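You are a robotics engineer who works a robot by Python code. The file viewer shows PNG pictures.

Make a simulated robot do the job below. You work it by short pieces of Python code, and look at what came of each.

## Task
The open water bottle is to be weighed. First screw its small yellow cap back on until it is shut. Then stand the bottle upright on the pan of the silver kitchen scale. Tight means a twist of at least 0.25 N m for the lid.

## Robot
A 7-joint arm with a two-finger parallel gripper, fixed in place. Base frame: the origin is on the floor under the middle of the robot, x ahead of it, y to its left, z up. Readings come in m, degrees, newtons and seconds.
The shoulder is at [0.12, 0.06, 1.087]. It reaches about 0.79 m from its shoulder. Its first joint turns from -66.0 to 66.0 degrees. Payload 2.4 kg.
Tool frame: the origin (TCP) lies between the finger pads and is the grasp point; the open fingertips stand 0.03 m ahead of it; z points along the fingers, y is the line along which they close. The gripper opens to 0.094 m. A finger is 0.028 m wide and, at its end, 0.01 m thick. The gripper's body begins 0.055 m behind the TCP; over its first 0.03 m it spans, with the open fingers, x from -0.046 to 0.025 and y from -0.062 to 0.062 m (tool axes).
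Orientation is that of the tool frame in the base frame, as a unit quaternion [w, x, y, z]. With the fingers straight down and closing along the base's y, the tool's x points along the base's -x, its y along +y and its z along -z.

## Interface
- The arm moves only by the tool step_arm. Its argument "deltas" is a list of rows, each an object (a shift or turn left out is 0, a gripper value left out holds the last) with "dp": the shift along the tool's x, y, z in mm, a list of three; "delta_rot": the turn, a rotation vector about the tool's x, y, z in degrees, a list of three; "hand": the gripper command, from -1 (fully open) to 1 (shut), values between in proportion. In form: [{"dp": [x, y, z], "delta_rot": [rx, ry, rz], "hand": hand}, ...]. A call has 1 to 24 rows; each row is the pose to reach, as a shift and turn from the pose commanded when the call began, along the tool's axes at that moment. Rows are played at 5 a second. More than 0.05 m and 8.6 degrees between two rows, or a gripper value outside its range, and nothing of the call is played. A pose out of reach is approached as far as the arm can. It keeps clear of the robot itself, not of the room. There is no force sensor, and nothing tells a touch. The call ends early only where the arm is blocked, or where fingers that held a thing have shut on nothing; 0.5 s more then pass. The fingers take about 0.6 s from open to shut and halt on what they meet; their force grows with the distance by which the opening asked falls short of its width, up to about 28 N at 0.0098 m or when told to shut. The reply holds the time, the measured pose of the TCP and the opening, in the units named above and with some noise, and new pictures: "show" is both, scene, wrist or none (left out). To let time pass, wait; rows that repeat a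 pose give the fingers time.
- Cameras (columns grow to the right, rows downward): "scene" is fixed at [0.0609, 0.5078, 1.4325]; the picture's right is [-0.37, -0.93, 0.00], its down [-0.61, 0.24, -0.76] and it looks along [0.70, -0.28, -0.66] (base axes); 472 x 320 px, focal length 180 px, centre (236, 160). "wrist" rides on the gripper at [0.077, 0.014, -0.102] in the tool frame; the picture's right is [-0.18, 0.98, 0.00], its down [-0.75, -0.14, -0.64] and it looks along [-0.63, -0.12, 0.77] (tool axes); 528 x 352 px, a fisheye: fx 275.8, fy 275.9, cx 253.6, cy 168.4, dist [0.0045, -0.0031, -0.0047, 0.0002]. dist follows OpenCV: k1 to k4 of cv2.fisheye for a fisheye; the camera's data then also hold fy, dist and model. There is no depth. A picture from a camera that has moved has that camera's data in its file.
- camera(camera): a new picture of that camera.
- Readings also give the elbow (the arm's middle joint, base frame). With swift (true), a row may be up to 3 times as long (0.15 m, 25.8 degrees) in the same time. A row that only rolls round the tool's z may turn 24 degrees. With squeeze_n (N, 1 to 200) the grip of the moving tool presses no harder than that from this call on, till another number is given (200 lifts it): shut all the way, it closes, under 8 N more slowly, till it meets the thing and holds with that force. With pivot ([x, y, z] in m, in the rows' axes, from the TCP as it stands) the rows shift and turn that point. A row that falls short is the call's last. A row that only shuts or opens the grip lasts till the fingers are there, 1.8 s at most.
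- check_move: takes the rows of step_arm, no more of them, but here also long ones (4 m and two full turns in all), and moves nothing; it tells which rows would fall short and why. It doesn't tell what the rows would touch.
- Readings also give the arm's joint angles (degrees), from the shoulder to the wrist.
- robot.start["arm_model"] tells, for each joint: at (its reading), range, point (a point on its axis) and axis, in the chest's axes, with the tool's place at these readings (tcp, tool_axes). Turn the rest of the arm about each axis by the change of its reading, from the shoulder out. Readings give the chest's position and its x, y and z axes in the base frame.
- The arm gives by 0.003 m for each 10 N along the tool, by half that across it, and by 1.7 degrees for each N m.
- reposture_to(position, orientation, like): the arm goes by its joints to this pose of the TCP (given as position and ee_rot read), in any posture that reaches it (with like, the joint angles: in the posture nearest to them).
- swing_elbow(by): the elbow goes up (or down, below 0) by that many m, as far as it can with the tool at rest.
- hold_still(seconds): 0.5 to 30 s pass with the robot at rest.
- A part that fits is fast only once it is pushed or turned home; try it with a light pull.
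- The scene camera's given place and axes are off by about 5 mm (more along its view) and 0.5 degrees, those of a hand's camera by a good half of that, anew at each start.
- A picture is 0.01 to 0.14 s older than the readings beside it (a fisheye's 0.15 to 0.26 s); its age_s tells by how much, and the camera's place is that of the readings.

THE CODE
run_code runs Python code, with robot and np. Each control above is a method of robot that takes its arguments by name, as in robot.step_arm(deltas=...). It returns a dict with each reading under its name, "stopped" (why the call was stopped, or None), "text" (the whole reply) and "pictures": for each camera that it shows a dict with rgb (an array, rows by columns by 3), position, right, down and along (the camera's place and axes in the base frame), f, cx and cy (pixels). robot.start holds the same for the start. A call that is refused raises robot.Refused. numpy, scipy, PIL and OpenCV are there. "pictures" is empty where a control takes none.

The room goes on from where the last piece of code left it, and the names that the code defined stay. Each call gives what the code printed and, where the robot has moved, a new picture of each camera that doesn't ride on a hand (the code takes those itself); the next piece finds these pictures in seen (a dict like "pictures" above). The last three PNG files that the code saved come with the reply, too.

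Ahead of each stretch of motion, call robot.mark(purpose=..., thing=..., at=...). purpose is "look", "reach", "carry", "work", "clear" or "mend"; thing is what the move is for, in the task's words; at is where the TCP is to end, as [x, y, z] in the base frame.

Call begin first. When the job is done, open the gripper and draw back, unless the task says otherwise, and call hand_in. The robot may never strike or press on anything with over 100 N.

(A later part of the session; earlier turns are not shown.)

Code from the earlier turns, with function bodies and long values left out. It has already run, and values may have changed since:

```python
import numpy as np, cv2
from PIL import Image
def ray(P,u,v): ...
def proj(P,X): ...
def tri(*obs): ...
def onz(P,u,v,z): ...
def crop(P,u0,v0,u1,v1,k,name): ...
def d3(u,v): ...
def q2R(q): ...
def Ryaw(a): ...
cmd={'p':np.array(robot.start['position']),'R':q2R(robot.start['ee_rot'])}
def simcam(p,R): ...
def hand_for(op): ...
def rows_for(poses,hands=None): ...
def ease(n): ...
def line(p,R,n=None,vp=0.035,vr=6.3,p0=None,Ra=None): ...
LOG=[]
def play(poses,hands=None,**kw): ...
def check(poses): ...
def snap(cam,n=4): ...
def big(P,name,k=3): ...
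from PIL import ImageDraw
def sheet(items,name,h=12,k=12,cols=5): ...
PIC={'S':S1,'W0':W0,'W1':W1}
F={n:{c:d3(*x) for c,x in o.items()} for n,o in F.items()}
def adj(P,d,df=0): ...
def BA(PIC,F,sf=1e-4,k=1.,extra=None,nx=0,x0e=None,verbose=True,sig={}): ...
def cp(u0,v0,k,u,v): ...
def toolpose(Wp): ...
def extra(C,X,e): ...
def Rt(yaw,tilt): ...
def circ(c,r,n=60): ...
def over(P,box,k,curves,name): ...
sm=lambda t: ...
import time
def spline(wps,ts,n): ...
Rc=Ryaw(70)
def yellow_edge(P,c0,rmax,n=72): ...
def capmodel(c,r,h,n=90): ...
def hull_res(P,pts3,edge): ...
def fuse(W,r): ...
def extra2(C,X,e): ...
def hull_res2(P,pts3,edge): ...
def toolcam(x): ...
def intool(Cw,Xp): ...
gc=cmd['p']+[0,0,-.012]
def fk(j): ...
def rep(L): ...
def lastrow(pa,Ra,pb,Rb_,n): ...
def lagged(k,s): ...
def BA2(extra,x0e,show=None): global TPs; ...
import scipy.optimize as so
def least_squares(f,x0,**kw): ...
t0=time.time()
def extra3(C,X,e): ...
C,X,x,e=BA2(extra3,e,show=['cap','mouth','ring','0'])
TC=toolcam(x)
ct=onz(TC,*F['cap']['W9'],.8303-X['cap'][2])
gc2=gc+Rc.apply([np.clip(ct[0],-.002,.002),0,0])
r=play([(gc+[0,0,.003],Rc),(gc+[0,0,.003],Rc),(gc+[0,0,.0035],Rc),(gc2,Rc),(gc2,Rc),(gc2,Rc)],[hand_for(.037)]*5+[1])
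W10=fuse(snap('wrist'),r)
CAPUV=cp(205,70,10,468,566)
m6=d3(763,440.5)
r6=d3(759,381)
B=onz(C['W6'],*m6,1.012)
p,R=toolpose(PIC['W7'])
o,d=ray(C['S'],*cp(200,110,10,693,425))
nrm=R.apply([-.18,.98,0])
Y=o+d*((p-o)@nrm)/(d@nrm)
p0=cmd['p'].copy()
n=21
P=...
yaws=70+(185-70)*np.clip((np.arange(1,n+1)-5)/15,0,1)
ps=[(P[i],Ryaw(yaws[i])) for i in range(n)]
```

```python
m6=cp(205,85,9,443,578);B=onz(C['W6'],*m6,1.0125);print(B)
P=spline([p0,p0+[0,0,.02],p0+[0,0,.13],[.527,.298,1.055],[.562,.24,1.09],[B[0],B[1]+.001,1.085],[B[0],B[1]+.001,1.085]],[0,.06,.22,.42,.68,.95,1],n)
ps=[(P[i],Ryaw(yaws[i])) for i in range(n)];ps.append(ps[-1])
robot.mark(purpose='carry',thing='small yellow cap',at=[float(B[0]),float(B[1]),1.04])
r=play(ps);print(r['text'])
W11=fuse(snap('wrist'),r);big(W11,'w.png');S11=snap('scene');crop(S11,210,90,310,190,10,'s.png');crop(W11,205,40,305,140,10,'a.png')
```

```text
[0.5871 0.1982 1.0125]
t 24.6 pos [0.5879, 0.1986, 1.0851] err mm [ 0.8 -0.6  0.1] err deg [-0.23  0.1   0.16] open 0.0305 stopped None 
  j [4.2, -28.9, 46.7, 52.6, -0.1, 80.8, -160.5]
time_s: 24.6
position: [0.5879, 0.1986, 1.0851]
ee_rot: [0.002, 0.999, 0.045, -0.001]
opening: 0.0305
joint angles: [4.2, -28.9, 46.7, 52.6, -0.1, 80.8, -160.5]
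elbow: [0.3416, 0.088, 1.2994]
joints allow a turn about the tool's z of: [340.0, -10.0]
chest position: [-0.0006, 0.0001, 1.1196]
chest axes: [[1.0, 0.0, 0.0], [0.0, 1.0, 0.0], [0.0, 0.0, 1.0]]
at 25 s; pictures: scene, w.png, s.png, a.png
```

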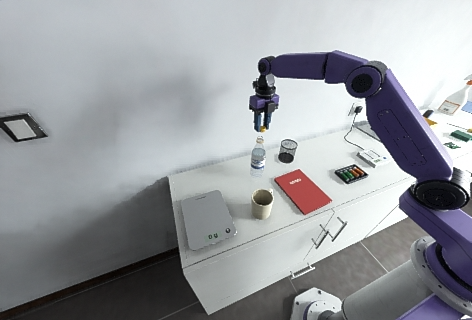

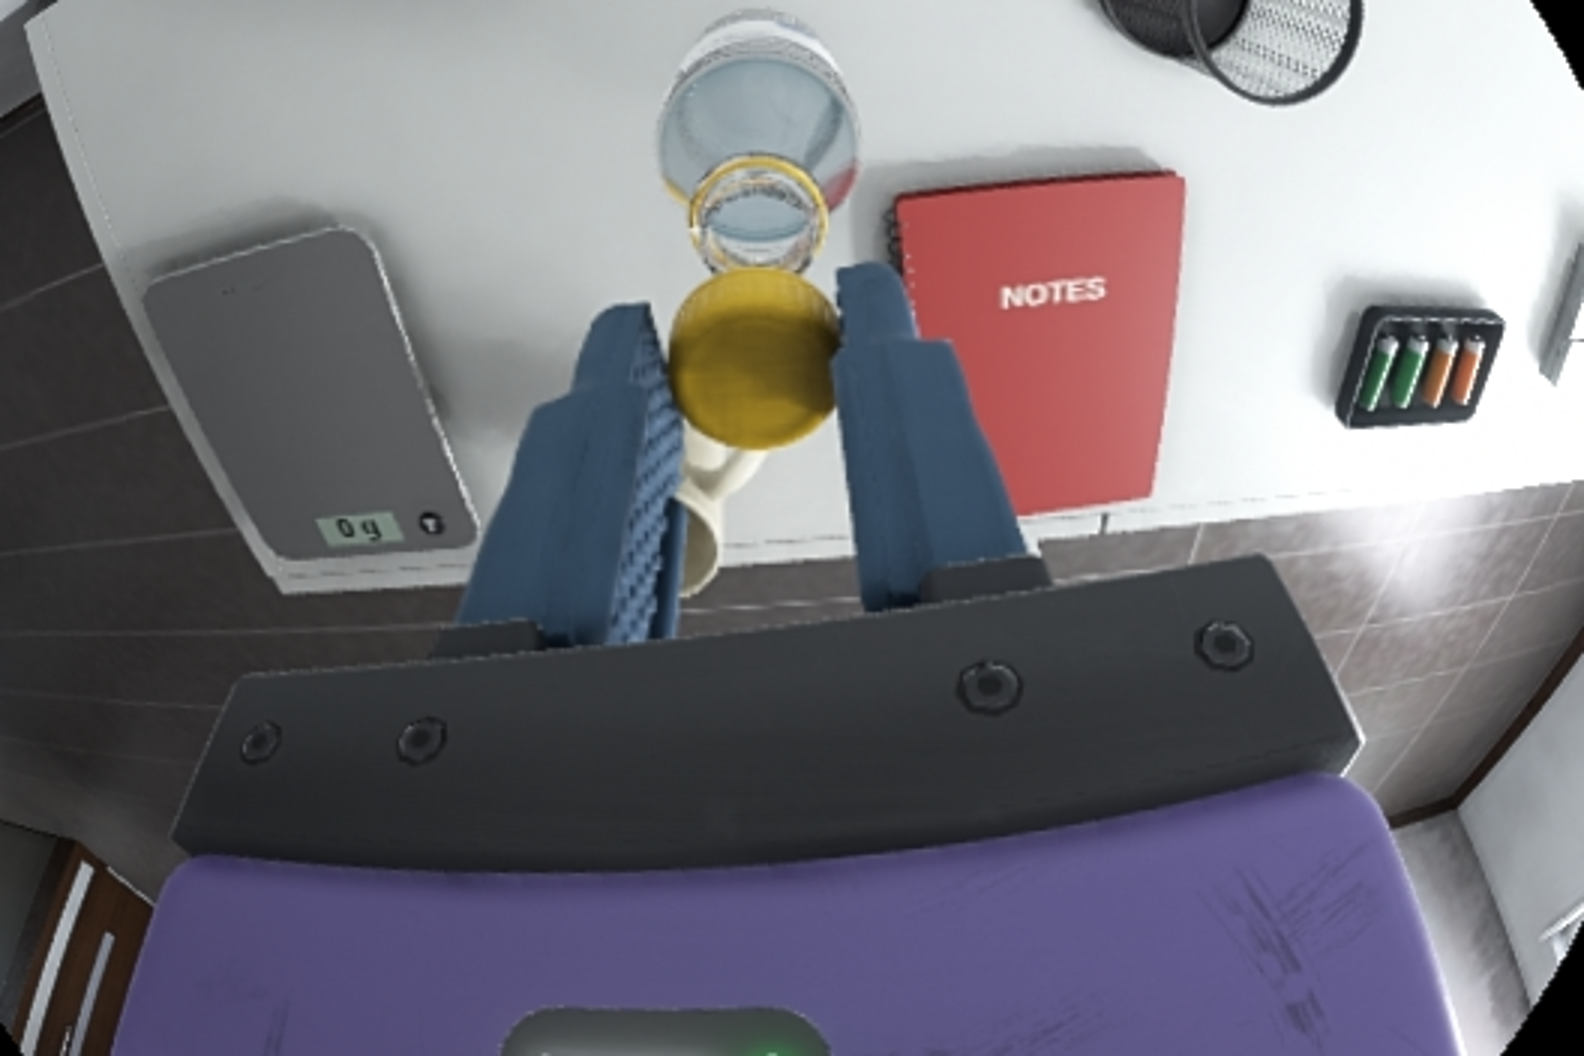

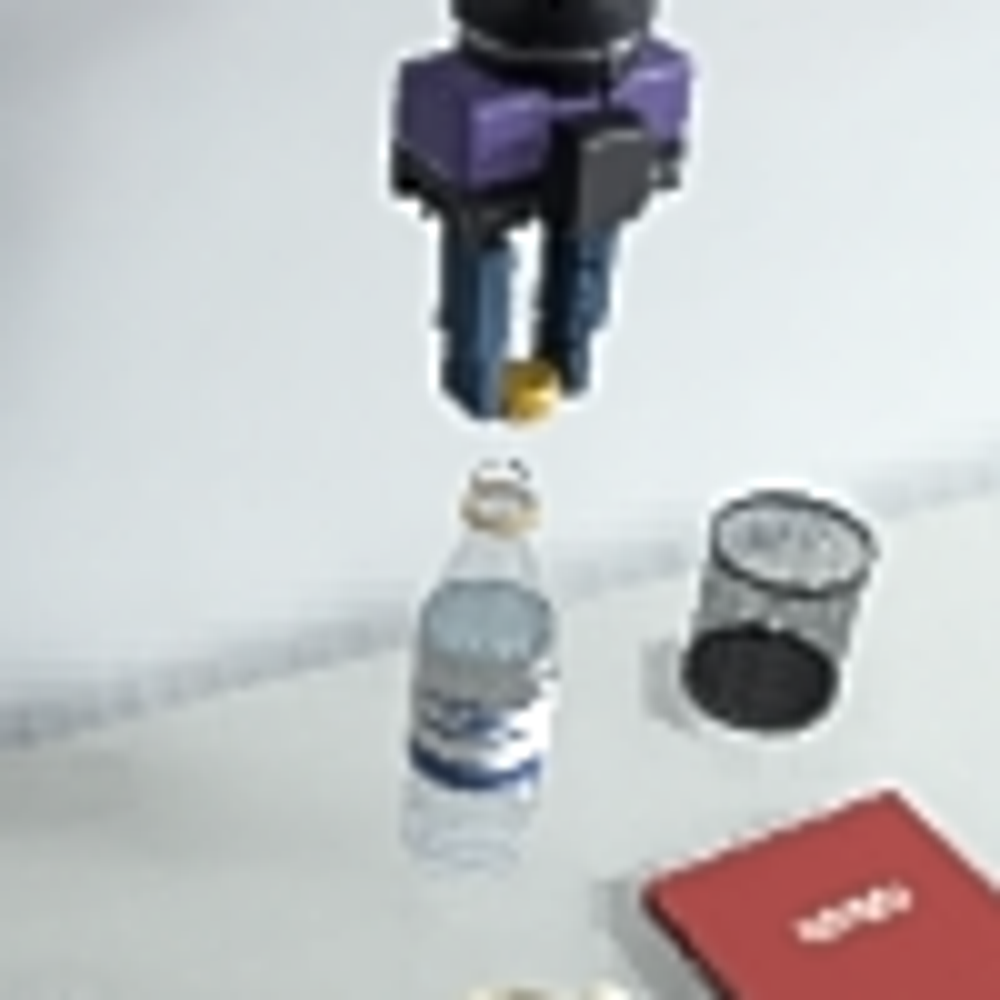

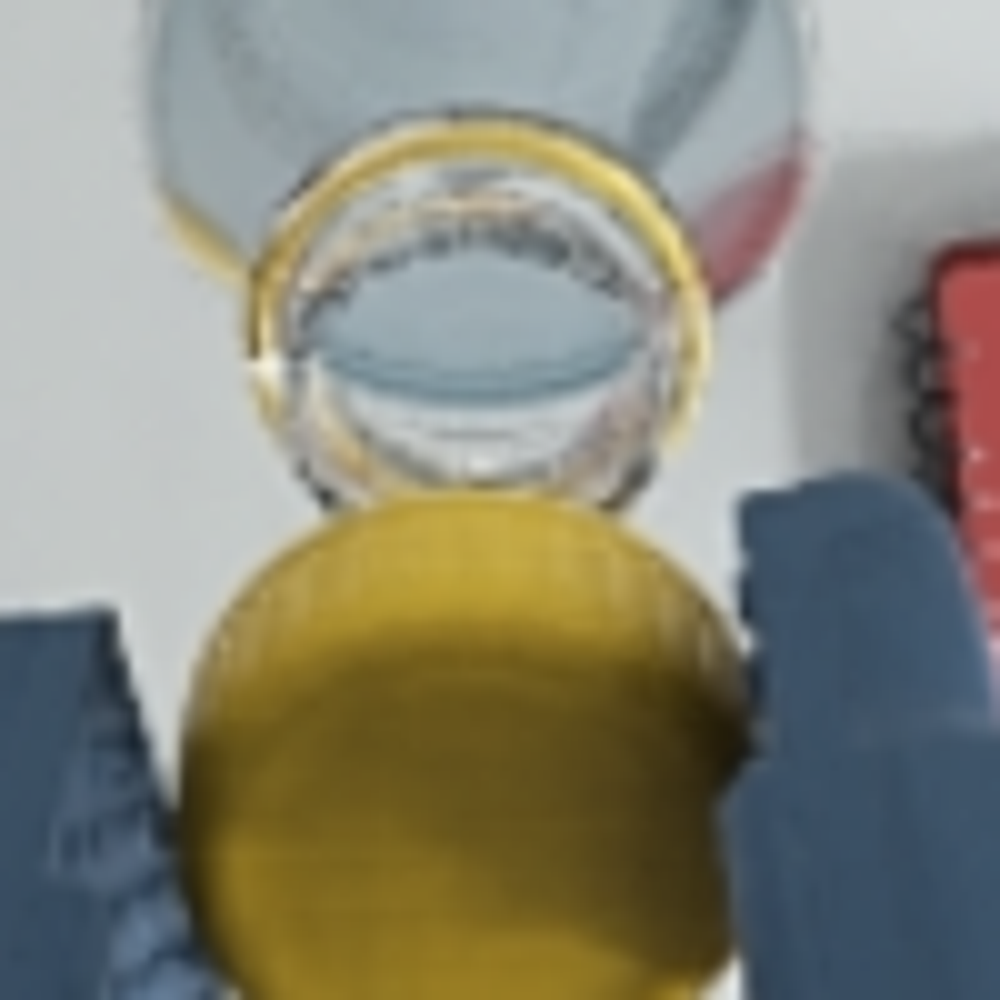

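```python
PIC['W11']=W11
F['button']['W11']=d3(431.5,523);F['0']['W11']=d3(345,528);F['nb2']['W11']=d3(1152,497);F['bl']['W11']=d3(25,24);F['nb3']['W11']=d3(895,197)
fl6=np.array([cp(205,85,9,*a) for a in [(440,120),(300,145),(200,212),(128,320),(580,138),(680,205),(738,300)]])
mo6=np.array([cp(205,85,9,*a) for a in [(440,752),(300,725),(220,650),(183,560),(570,730),(660,665),(703,560)]])
fl11=np.array([cp(205,40,10,*a) for a in [(480,103),(350,138),(272,220),(243,320),(600,133),(688,225),(715,320)]])
mo11=np.array([cp(205,40,10,*a) for a in [(285,400),(295,470),(325,515),(675,400),(660,470),(622,515)]])
def cres(Pc,pts,c,r): return np.array([np.linalg.norm(onz(Pc,*uv,c[2])-c)-r for uv in pts])
def extra4(C,X,e):
    q=e[16:];cm=q[:3];cf=np.r_[q[:2],q[3]]
    return np.r_[extra3(C,X,e),np.r_[cres(C['W6'],fl6,cf,q[5]),cres(C['W6'],mo6,cm,q[4]),cres(C['W11'],fl11,cf,q[5]),cres(C['W11'],mo11,cm,q[4])]/.0004,(q[2]-X['mouth'][2])/.0005]
C,X,x,e=BA2(extra4,np.r_[e[:16],B,.996,.0125,.016],show=['cap','mouth','ring','0','button','bl','nb2']);TC=toolcam(x)
B=e[16:19].copy();print('mouth',B,'in tool',intool(C['W11'],B),'cap in tool',onz(TC,*CAPUV,.0203),TC['position'])
over(C['W11'],(205,0,305,110),9,[circ(B,e[20]),circ([*B[:2],e[19]],e[21]),circ([*B[:2],X['water'][2]],.029)],'a.png');rep(LOG[-1:])
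```

```text
cost 53.33446950287571 scene [-4.0626  1.2453 -3.7321] [-0.8496  0.0122  0.0544] wrist [1.5748 2.1065 4.6745] [-0.3222 -0.1163  0.0022] lag {'W1': np.float64(0.32), 'W2': np.float64(0.18), 'W3': np.float64(0.11), 'W7': np.float64(0.35), 'W5': np.float64(0.24), 'W8': np.float64(0.32)}
cap [0.5197 0.3104 0.8134] sd [0.4 0.4 0.8] {'S': [0.3, -0.2], 'W0': [0.3, 0.9], 'W1': [0.1, 0.7], 'W7': [0.1, 0.1], 'W8': [0.0, -0.1], 'W9': [2.5, -0.1]}
button [0.3602 0.4254 0.8198] sd [0.7 0.6 1. ] {'S': [0.1, 0.1], 'W0': [-0.5, 0.3], 'W1': [0.2, -0.0], 'W7': [0.5, 0.4], 'W8': [-0.3, -0.2], 'W9': [-0.3, -0.2], 'W11': [-0.0, 0.2]}
0 [0.3624 0.4903 0.8189] sd [0.7 0.7 1. ] {'S': [0.1, -0.0], 'W0': [-0.1, 0.3], 'W1': [0.3, 0.1], 'W7': [0.0, -0.3], 'W8': [-0.0, -0.2], 'W9': [0.3, 0.3], 'W11': [-0.2, -0.3]}
bl [0.7345 0.5975 0.8017] sd [1.6 2.7 2.1] {'S': [0.6, -0.2], 'W1': [1.0, -0.6], 'W2': [0.5, -0.1], 'W3': [0.3, -0.0], 'W6': [0.3, 0.1], 'W5': [-0.6, -0.3], 'W4': [0.0, 0.2], 'W11': [-0.1, -1.2]}
nb2 [ 0.3277 -0.0254  0.8076] sd [1.4 1.7 1.8] {'S': [0.4, -0.2], 'W0': [-0.5, 0.1], 'W11': [-0.6, -0.3]}
ring [0.6712 0.1469 0.9985] sd [1.7 0.6 1.9] {'S': [0.1, -0.0], 'W1': [-0.0, 0.1], 'W2': [-0.2, -0.2], 'W3': [0.2, 0.0]}
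mouth [0.6721 0.1469 1.0107] sd [1.  0.5 1. ] {'W1': [0.1, 0.0], 'W2': [0.0, 0.1], 'S': [-0.1, 0.0], 'W3': [-0.1, -0.1]}
e [ 0.8001  0.0243  0.0398 -0.0644  0.0243  0.022  -0.0644  0.0243 -0.0217
 -0.0644  0.0013  0.03    0.0134  0.0156  0.0135 -0.1409  0.5916  0.1983
  1.0105  0.9941  0.0128  0.0167] [0.0006 0.0011 0.0006 0.0012 0.0011 0.0003 0.0012 0.0012 0.0009 0.0012
 0.0004 0.0006 0.0003 0.0001 0.0003 0.0945 0.0004 0.0004 0.001  0.001
 0.0002 0.0002]
mouth [0.5916 0.1983 1.0105] in tool [0.0036 0.0007 0.0741] cap in tool [ 0.0006 -0.0001  0.0203] [ 0.0719  0.0148 -0.0985]
fk-cmd [-0.4 -0.6 -0.3] [-0.13  0.05  0.22]  read-cmd [ 0.8 -0.6  0.1] [-0.23  0.1   0.16]
at 25 s; pictures: a.png
```

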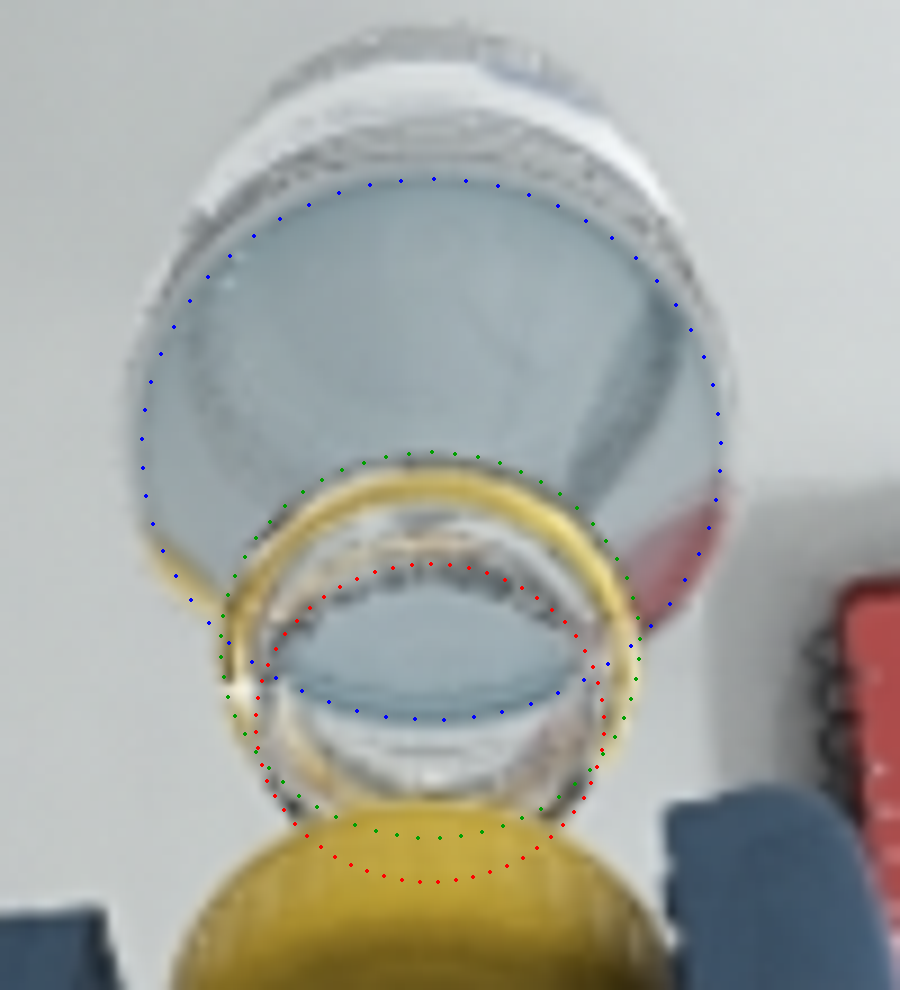

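```python
ps=line((.5908,.1991,1.0475),Ryaw(190),n=4);ps.append(ps[-1])
r=play(ps);rep(LOG[-1:])
def look(r,name='a.png',box=(195,20,315,160),k=7):
    W=fuse(snap('wrist'),r);Cw=adj(W,x[6:12])
    over(Cw,box,k,[circ(B,e[20]),circ([*B[:2],e[19]],e[21]),circ([*B[:2],X['water'][2]],.029)],name);print('cam tcp',toolpose(W)[0]);return W,Cw
W12,C12=look(r);S12=snap('scene');crop(S12,225,105,295,185,12,'s.png')
```

```text
t 25.7 pos [0.5901, 0.1988, 1.0487] err mm [-0.7 -0.3  1.2] err deg [-0.25  0.21 -0.24] open 0.0305 stopped None 
  j [5.5, -30.2, 49.4, 55.5, -0.2, 75.4, -165.0]
fk-cmd [-0.1 -1.8 -0. ] [-0.3   0.19 -0.25]  read-cmd [-0.7 -0.3  1.2] [-0.25  0.21 -0.24]
cam tcp [0.5909 0.1985 1.0485]
at 26 s; pictures: scene, a.png, s.png
```

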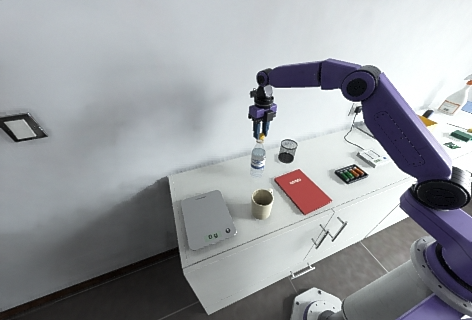

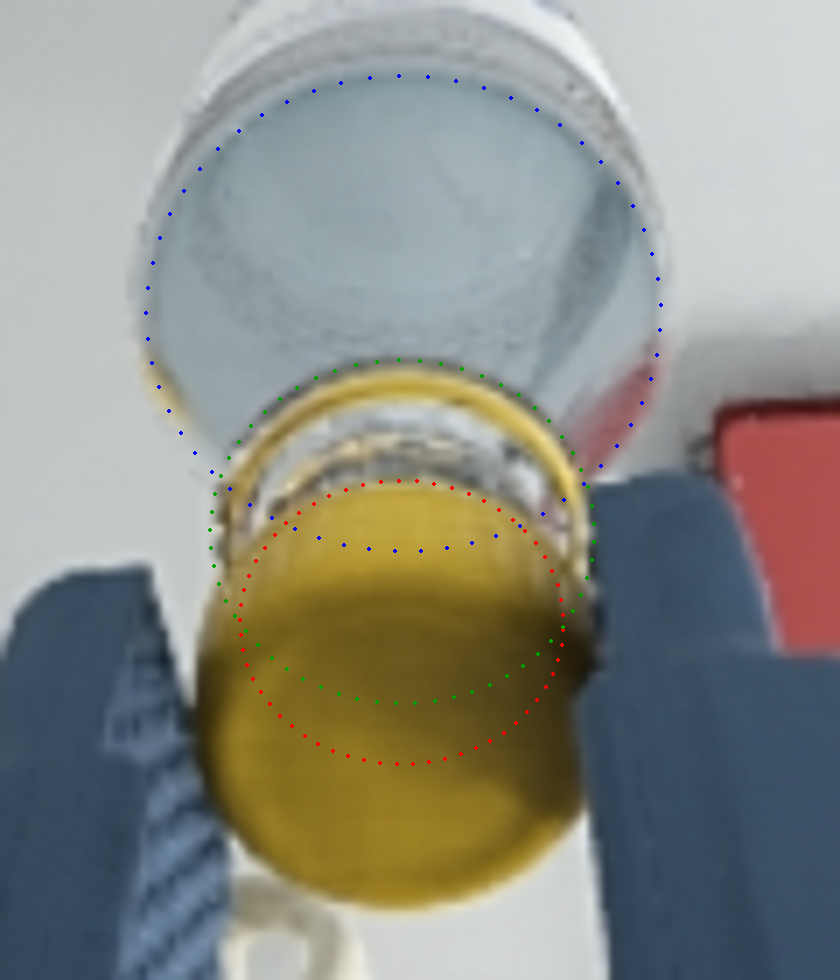

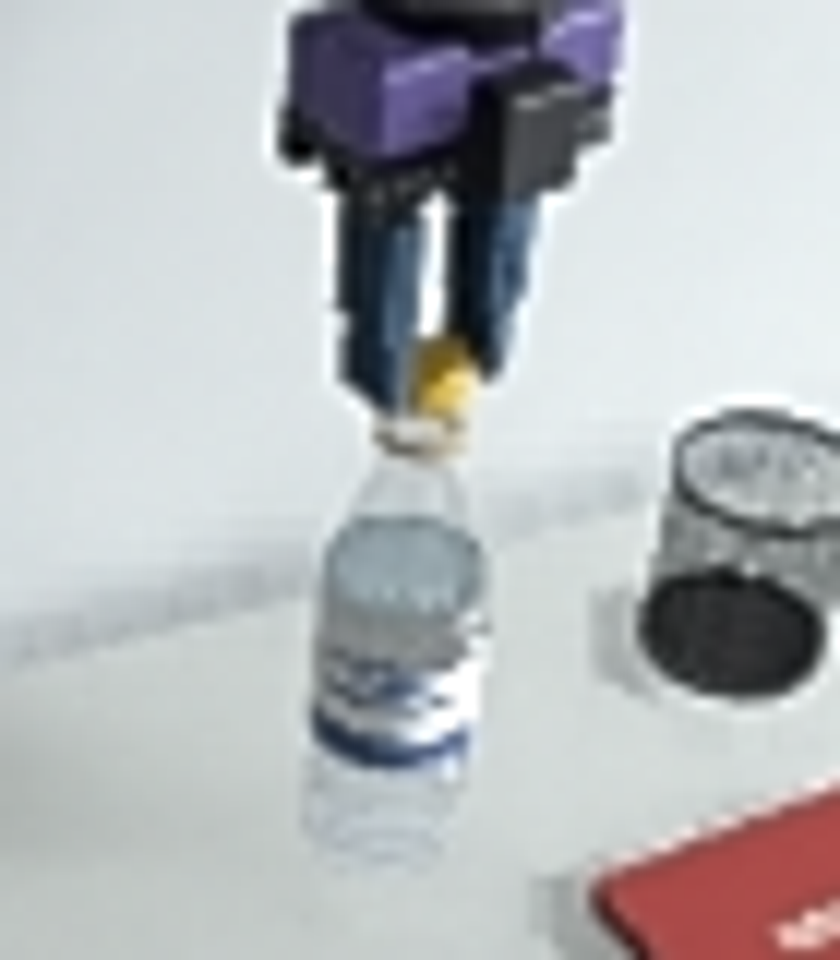

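```python
ps=line((.5912,.1991,1.035),Ryaw(190),n=4);ps.append(ps[-1])
r=play(ps);rep(LOG[-1:])
W13,C13=look(r);S13=snap('scene');crop(S13,225,105,295,185,12,'s.png')
```

```text
t 26.8 pos [0.5923, 0.1973, 1.04] err mm [ 1.1 -1.8  5. ] err deg [-0.25  0.21 -0.24] open 0.0305 stopped None 
  j [5.7, -30.5, 49.9, 56.1, -0.1, 74.1, -165.0]
fk-cmd [ 0.1 -0.7  5.3] [-0.12  0.05 -0.17]  read-cmd [ 1.1 -1.8  5. ] [-0.25  0.21 -0.24]
cam tcp [0.5925 0.1973 1.0406]
at 27 s; pictures: scene, a.png, s.png
```

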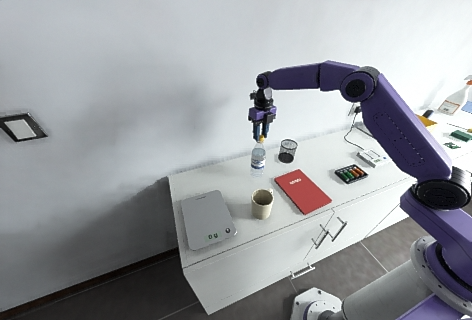

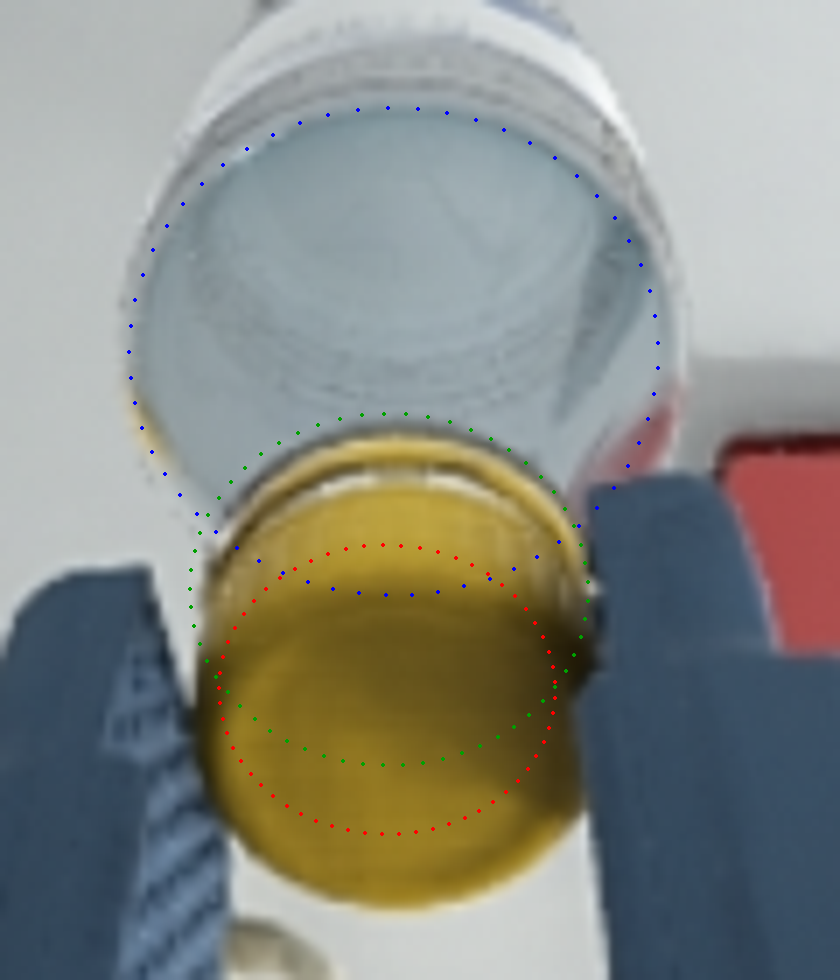

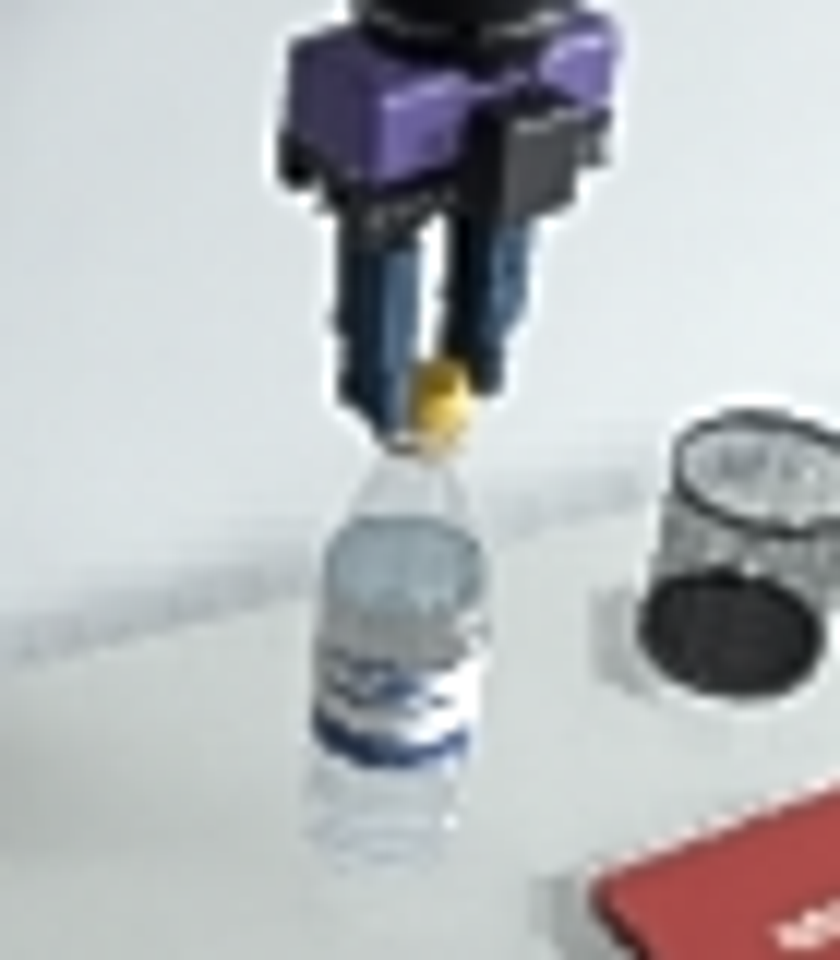

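```python
yaw=190.
def turn(deg,step=15,dz=0,hold=1):
    global yaw
    n=int(np.ceil(abs(deg)/step));p=cmd['p'].copy()
    ps=[(p+[0,0,dz*s],Ryaw(yaw-deg*s)) for s in ease(n)];ps+=[ps[-1]]*hold
    rows=[{'dp':[0,0,-dz*1000*s],'delta_rot':[0,0,deg*s]} for s in list(ease(n))+[1]*hold]
    r=robot.step_arm(deltas=rows);yaw-=deg;cmd['p'],cmd['R']=ps[-1]
    LOG.append((dict(cmd),r));print('yaw',yaw,'t',r['time_s'],r['position'],r['opening'],r['stopped'],r['joint angles']);rep(LOG[-1:]);return r
def pair(Ps,box,k,name):
    ims=[np.array(Image.fromarray(P['rgb'][box[1]:box[3],box[0]:box[2]]).resize(((box[2]-box[0])*k,(box[3]-box[1])*k),Image.BICUBIC)) for P in Ps]
    Image.fromarray(np.hstack(ims)).save(name)
robot.mark(purpose='work',thing='small yellow cap (screw it on clockwise)',at=[.5912,.1985,1.036])
r=turn(160)
W14=fuse(snap('wrist'),r);S14=snap('scene');print(toolpose(W14)[0])
pair([W13,W14],(195,0,315,160),6,'a.png');pair([S13,S14],(240,120,280,182),16,'s.png')
```

```text
yaw 30.0 t 29.6 [0.5925, 0.1974, 1.0389] 0.0305 None [-6.5, -15.3, 47.1, 61.9, 0.0, 71.3, -8.5]
fk-cmd [-0.8 -0.6  3. ] [-0.11  0.28  0.3 ]  read-cmd [ 1.3 -1.7  3.9] [-0.06  0.22  0.27]
[0.5912 0.1979 1.0387]
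at 30 s; pictures: scene, a.png, s.png
```

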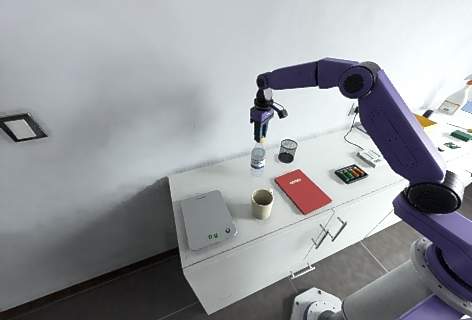

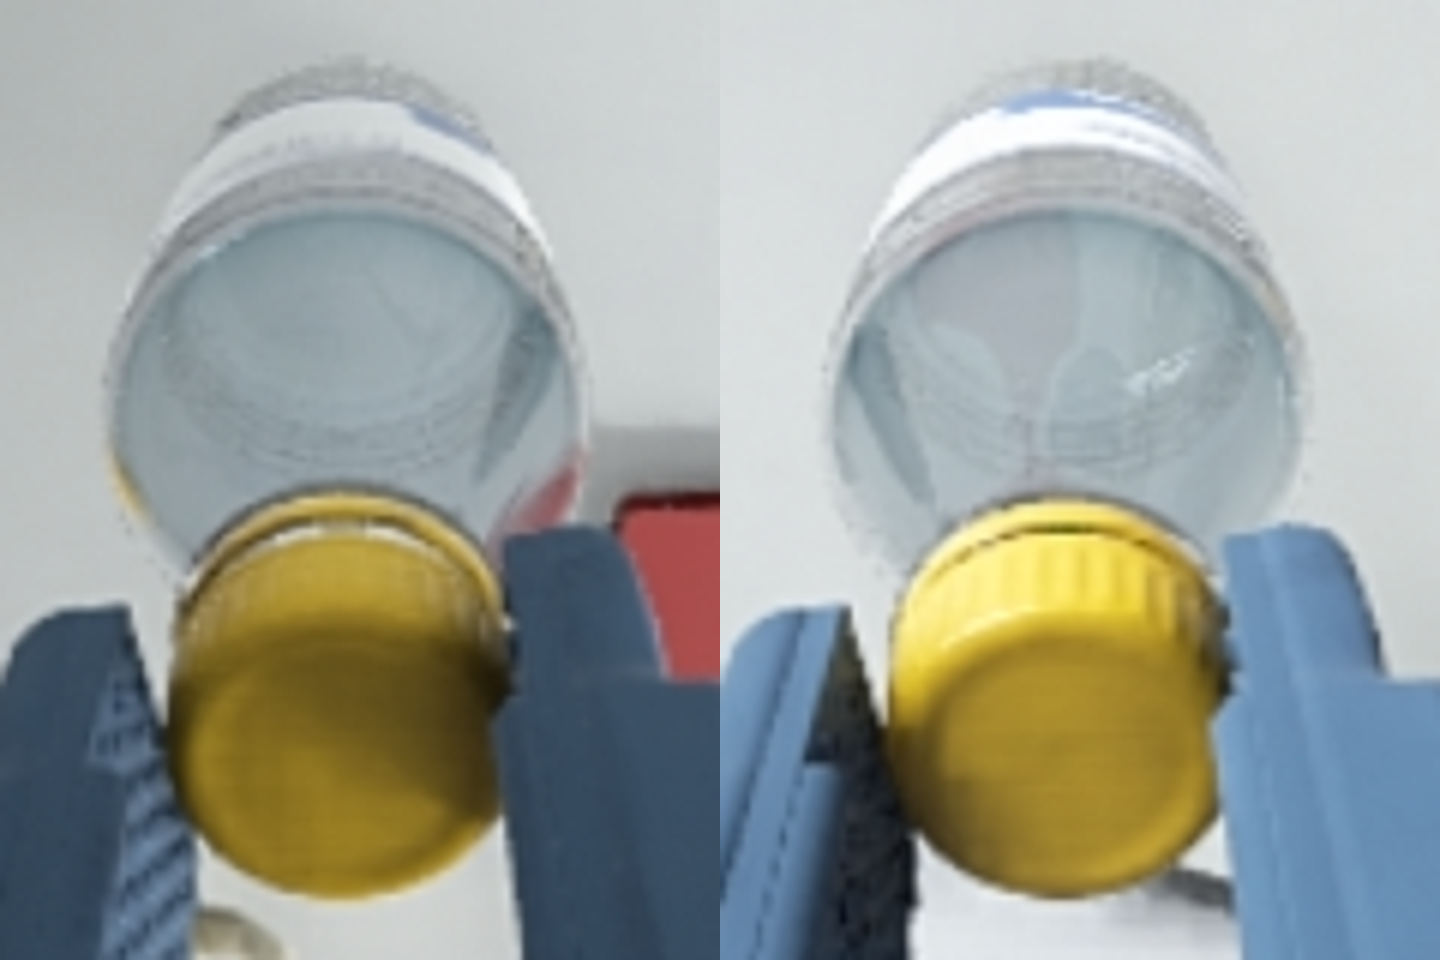

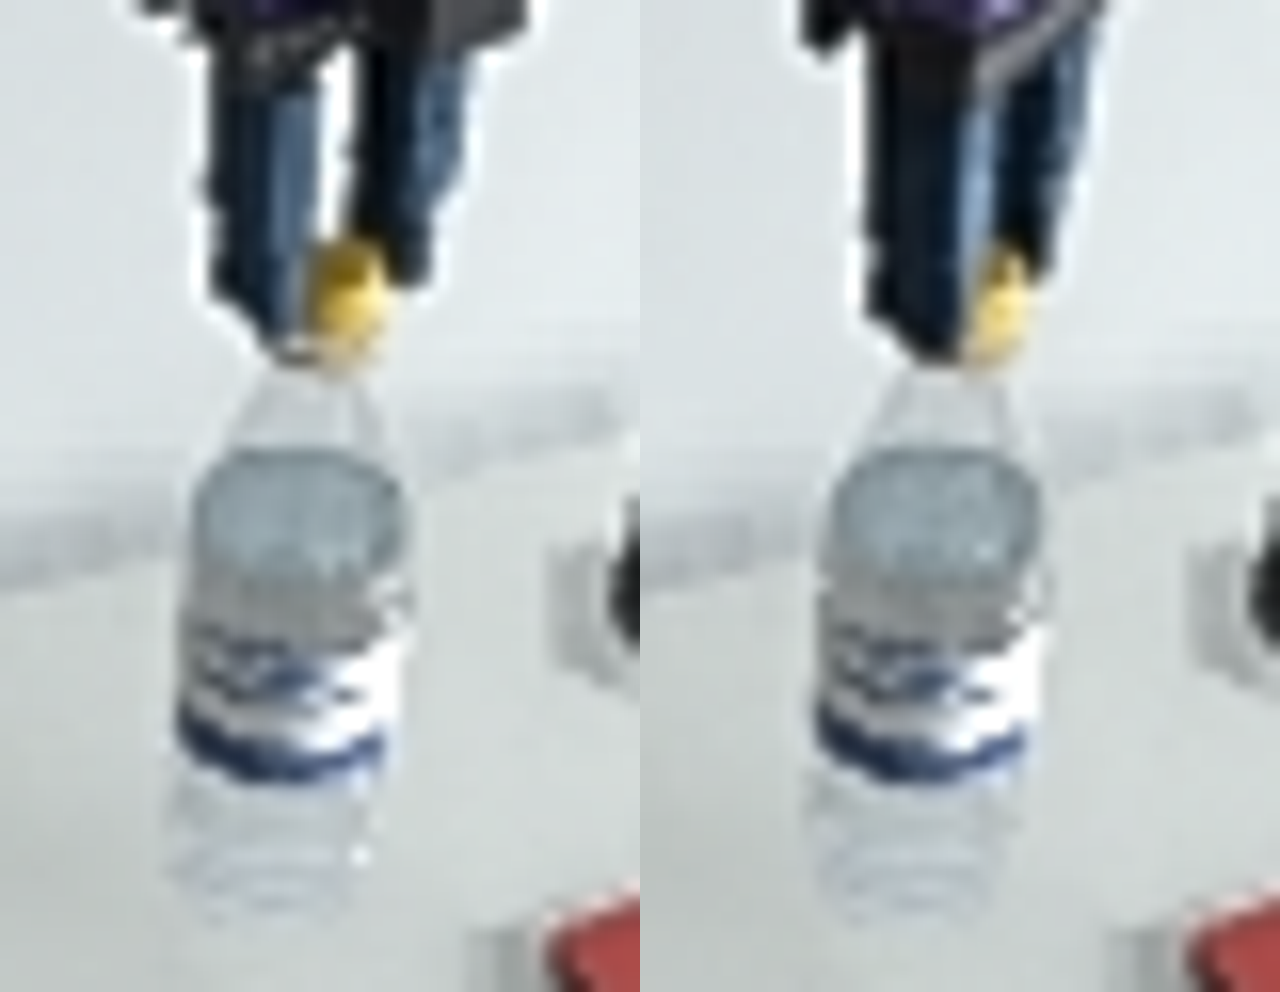

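```python
try: r=turn(125,step=14,dz=-.004)
except robot.Refused as ex:
    print(ex); r=turn(125,step=6.5,dz=-.004)
W15=fuse(snap('wrist'),r);S15=snap('scene');print(toolpose(W15)[0],(toolpose(W15)[1]*cmd['R'].inv()).as_rotvec(degrees=True))
pair([W14,W15],(195,0,315,160),6,'a.png');pair([S14,S15],(240,120,280,182),16,'s.png')
```

```text
yaw -95.0 t 31.8 [0.593, 0.1985, 1.0386] 0.0305 None [-19.4, 1.1, 46.3, 63.6, -0.3, 70.1, 113.1]
fk-cmd [ 0.7 -1.4  6.1] [-0.26 -0.09  0.3 ]  read-cmd [ 1.8 -0.6  7.6] [-0.25 -0.23  0.38]
[0.5928 0.1985 1.0378] [-0.27   -0.1537  0.3369]
at 32 s; pictures: scene, a.png, s.png
```

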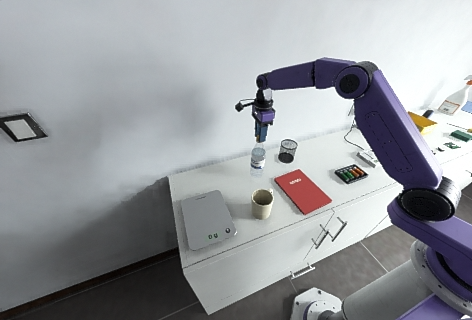

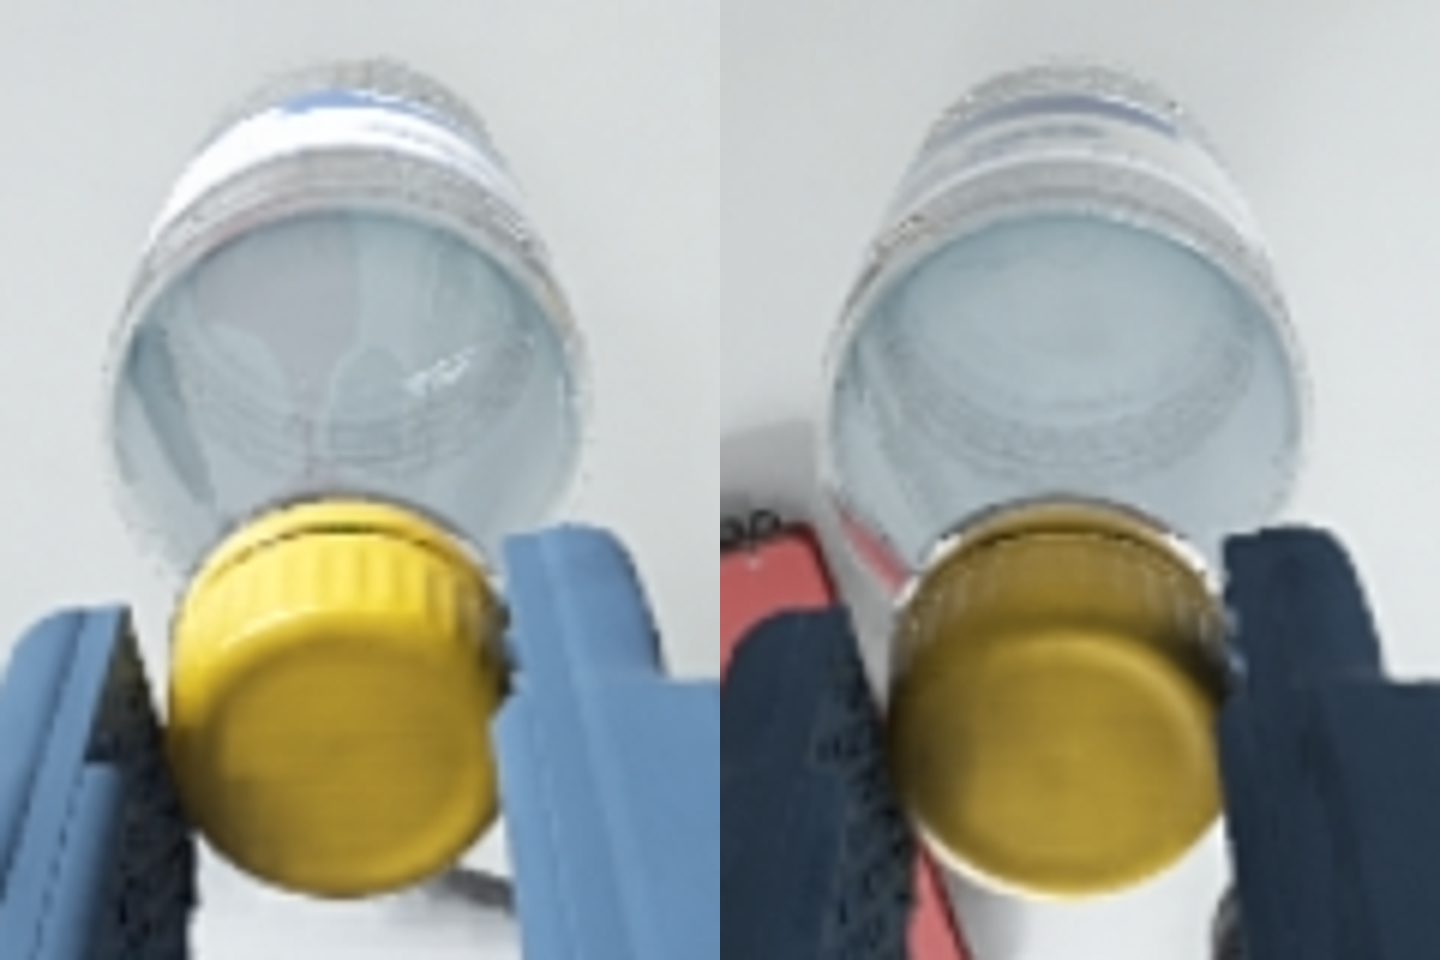

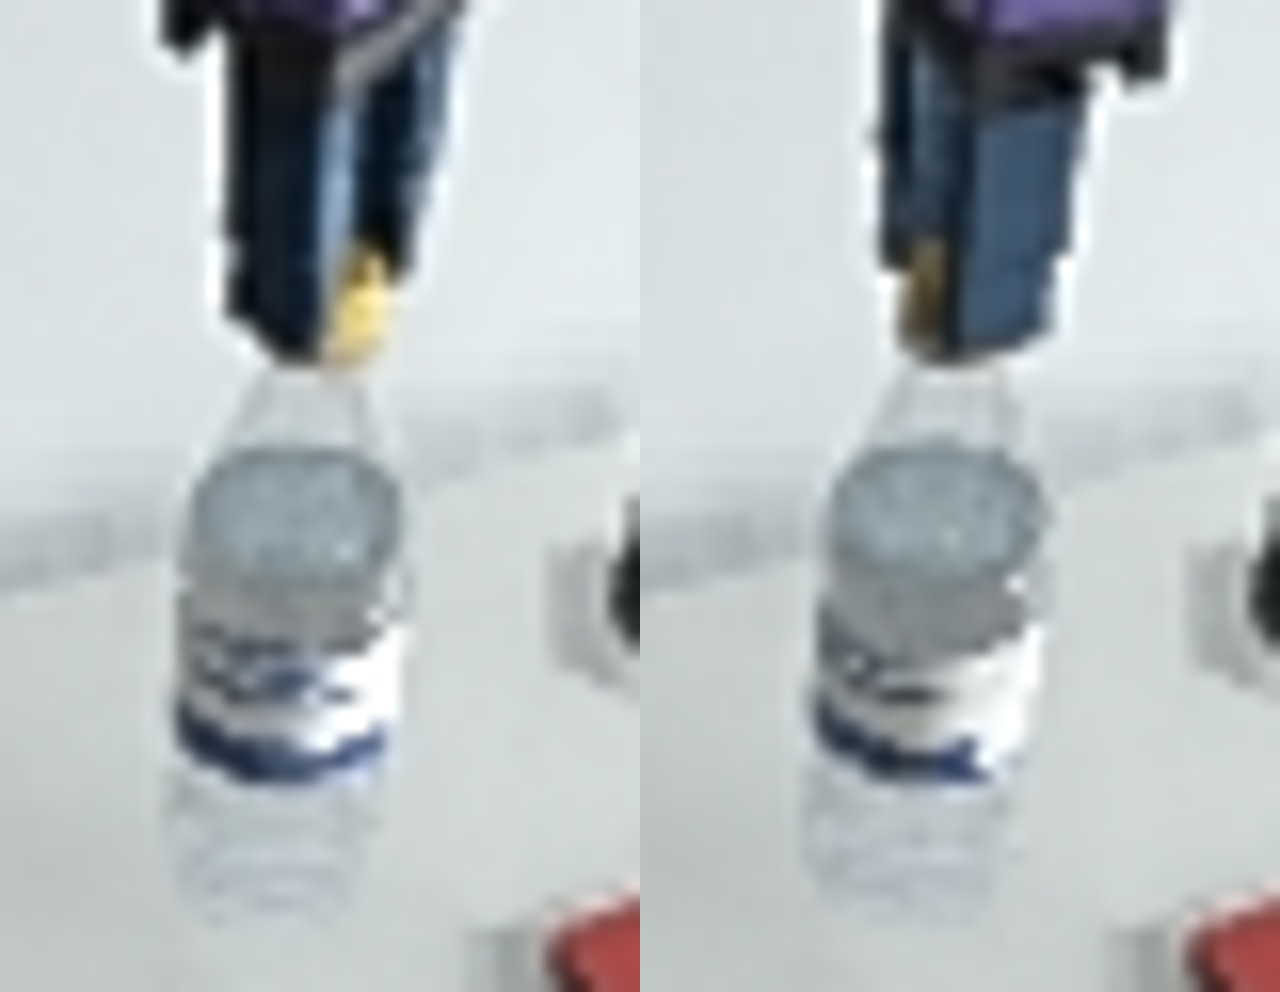

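```python
import matplotlib
```

```text
Traceback (most recent call last):
  File "code34", line 2, in <module>
    import matplotlib
ModuleNotFoundError: No module named 'matplotlib'
at 32 s; pictures: none, as the robot has not moved
```

```python
def unwrap(Cw,c,r,zs,az):
    A,Z=np.meshgrid(np.radians(az),zs);Pts=np.c_[c[0]+r*np.cos(A.ravel()),c[1]+r*np.sin(A.ravel()),Z.ravel()]
    uv=proj(Cw,Pts).astype(np.float32);return cv2.remap(Cw['rgb'],uv[:,0].reshape(A.shape),uv[:,1].reshape(A.shape),cv2.INTER_CUBIC)
def tcw(W):
    Q=dict(TC);Q['rgb']=W['rgb'];return Q
zs=np.arange(.016,.056,.00005)
ims=[unwrap(tcw(W),[.0006,0],.0155,zs,np.arange(-45,70,.4)) for W in(W10,W13,W14,W15)]
im6=unwrap(C['W6'],B,.0155,1.038-zs,np.arange(125,240,.4))
im=Image.fromarray(np.hstack(ims+[im6]));d=ImageDraw.Draw(im)
for z in np.arange(.018,.056,.002):
    y=(z-.016)/.00005;d.text((0,y-5),f'{z*1000:.0f}',fill=(255,0,0))
    for xx in range(20,im.width,72):d.line([xx,y,xx+6,y],fill=(255,0,0))
im.save('a.png')
az=np.arange(60,240,.2)
ims=[unwrap(adj(S,x[:6]),B,.0315,np.arange(.925,.855,-.0003),az) for S in(S13,S14,S15)]
im=Image.fromarray(np.vstack(ims));d=ImageDraw.Draw(im)
for a in range(60,240,10):d.text(((a-60)/.2,0),str(a),fill=(255,0,0))
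im.save('s.png')
```

```text
at 32 s; pictures: a.png, s.png
```

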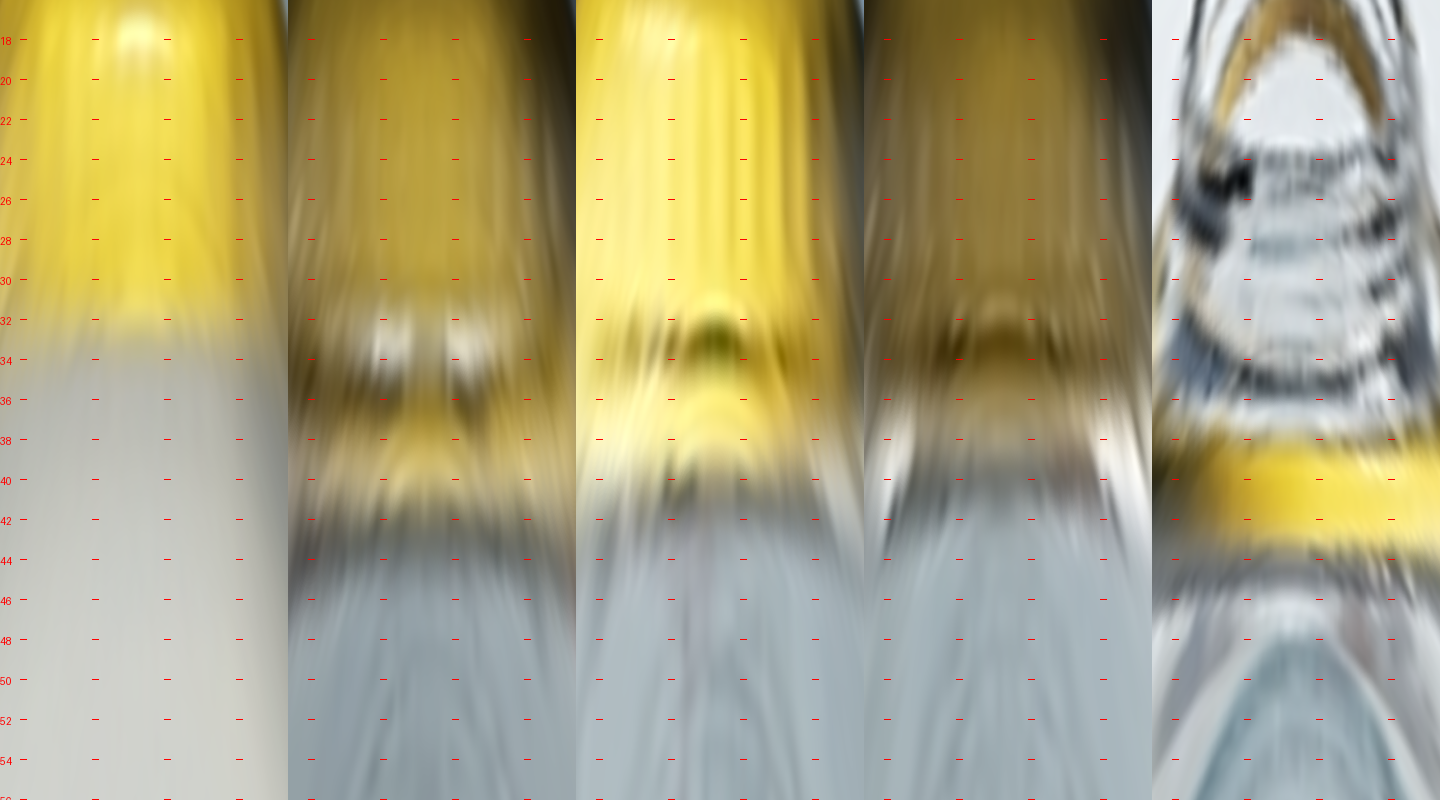

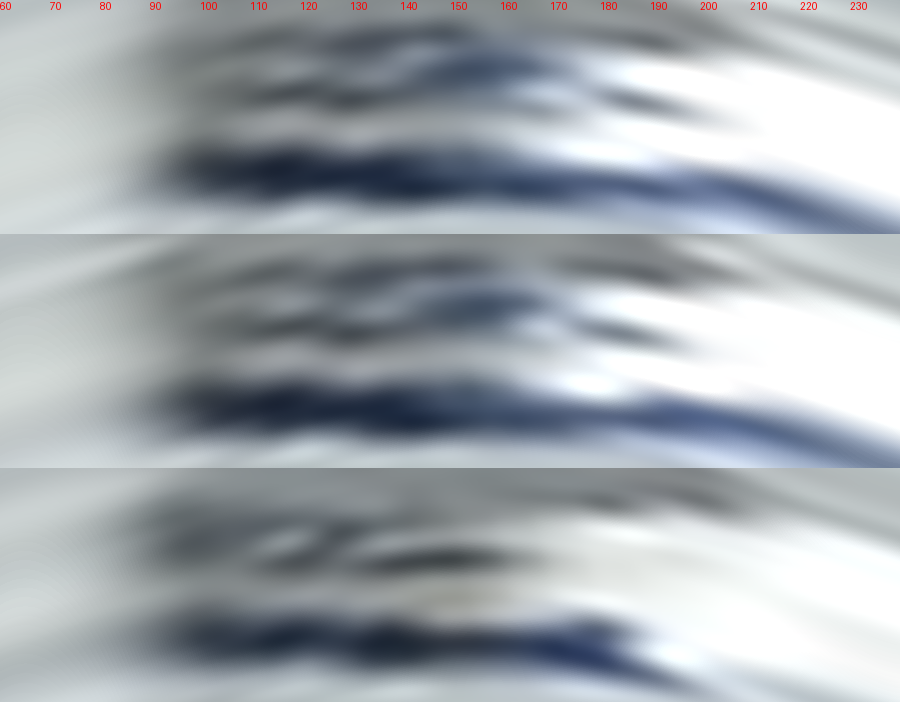

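```python
def turn2(degs,dzs):
    global yaw
    p=cmd['p'].copy()
    rows=[{'dp':[0,0,float(-z*1000)],'delta_rot':[0,0,float(a)]} for a,z in zip(degs,dzs)]
    r=robot.step_arm(deltas=rows);yaw-=degs[-1];cmd['p'],cmd['R']=p+[0,0,dzs[-1]],Ryaw(yaw)
    LOG.append((dict(cmd),r));print('yaw',yaw,'t',r['time_s'],r['position'],r['opening'],r['stopped'],r['joint angles']);rep(LOG[-1:]);return r
r=turn2([1,3,6,11,16,21,25],[-.002,-.004,-.005,-.005,-.005,-.005,-.005])
Wr=snap('wrist');W16=fuse(Wr,r);S16=snap('scene');print(toolpose(Wr)[0],(toolpose(Wr)[1]*cmd['R'].inv()).as_rotvec(degrees=True))
pair([W15,W16],(195,0,315,160),6,'a.png');pair([S15,S16],(240,120,280,182),16,'s.png')
```

```text
yaw -120.0 t 33.5 [0.5919, 0.1991, 1.0383] 0.0305 None [-21.9, 4.3, 46.2, 63.8, 0.0, 69.6, 137.2]
fk-cmd [ 1.  -0.4 11. ] [ 0.12 -0.38  0.4 ]  read-cmd [ 0.7  0.  12.3] [-0.03 -0.41  0.41]
[0.5935 0.1983 1.0369] [ 0.0988 -0.5217  0.4387]
at 33 s; pictures: scene, a.png, s.png
```

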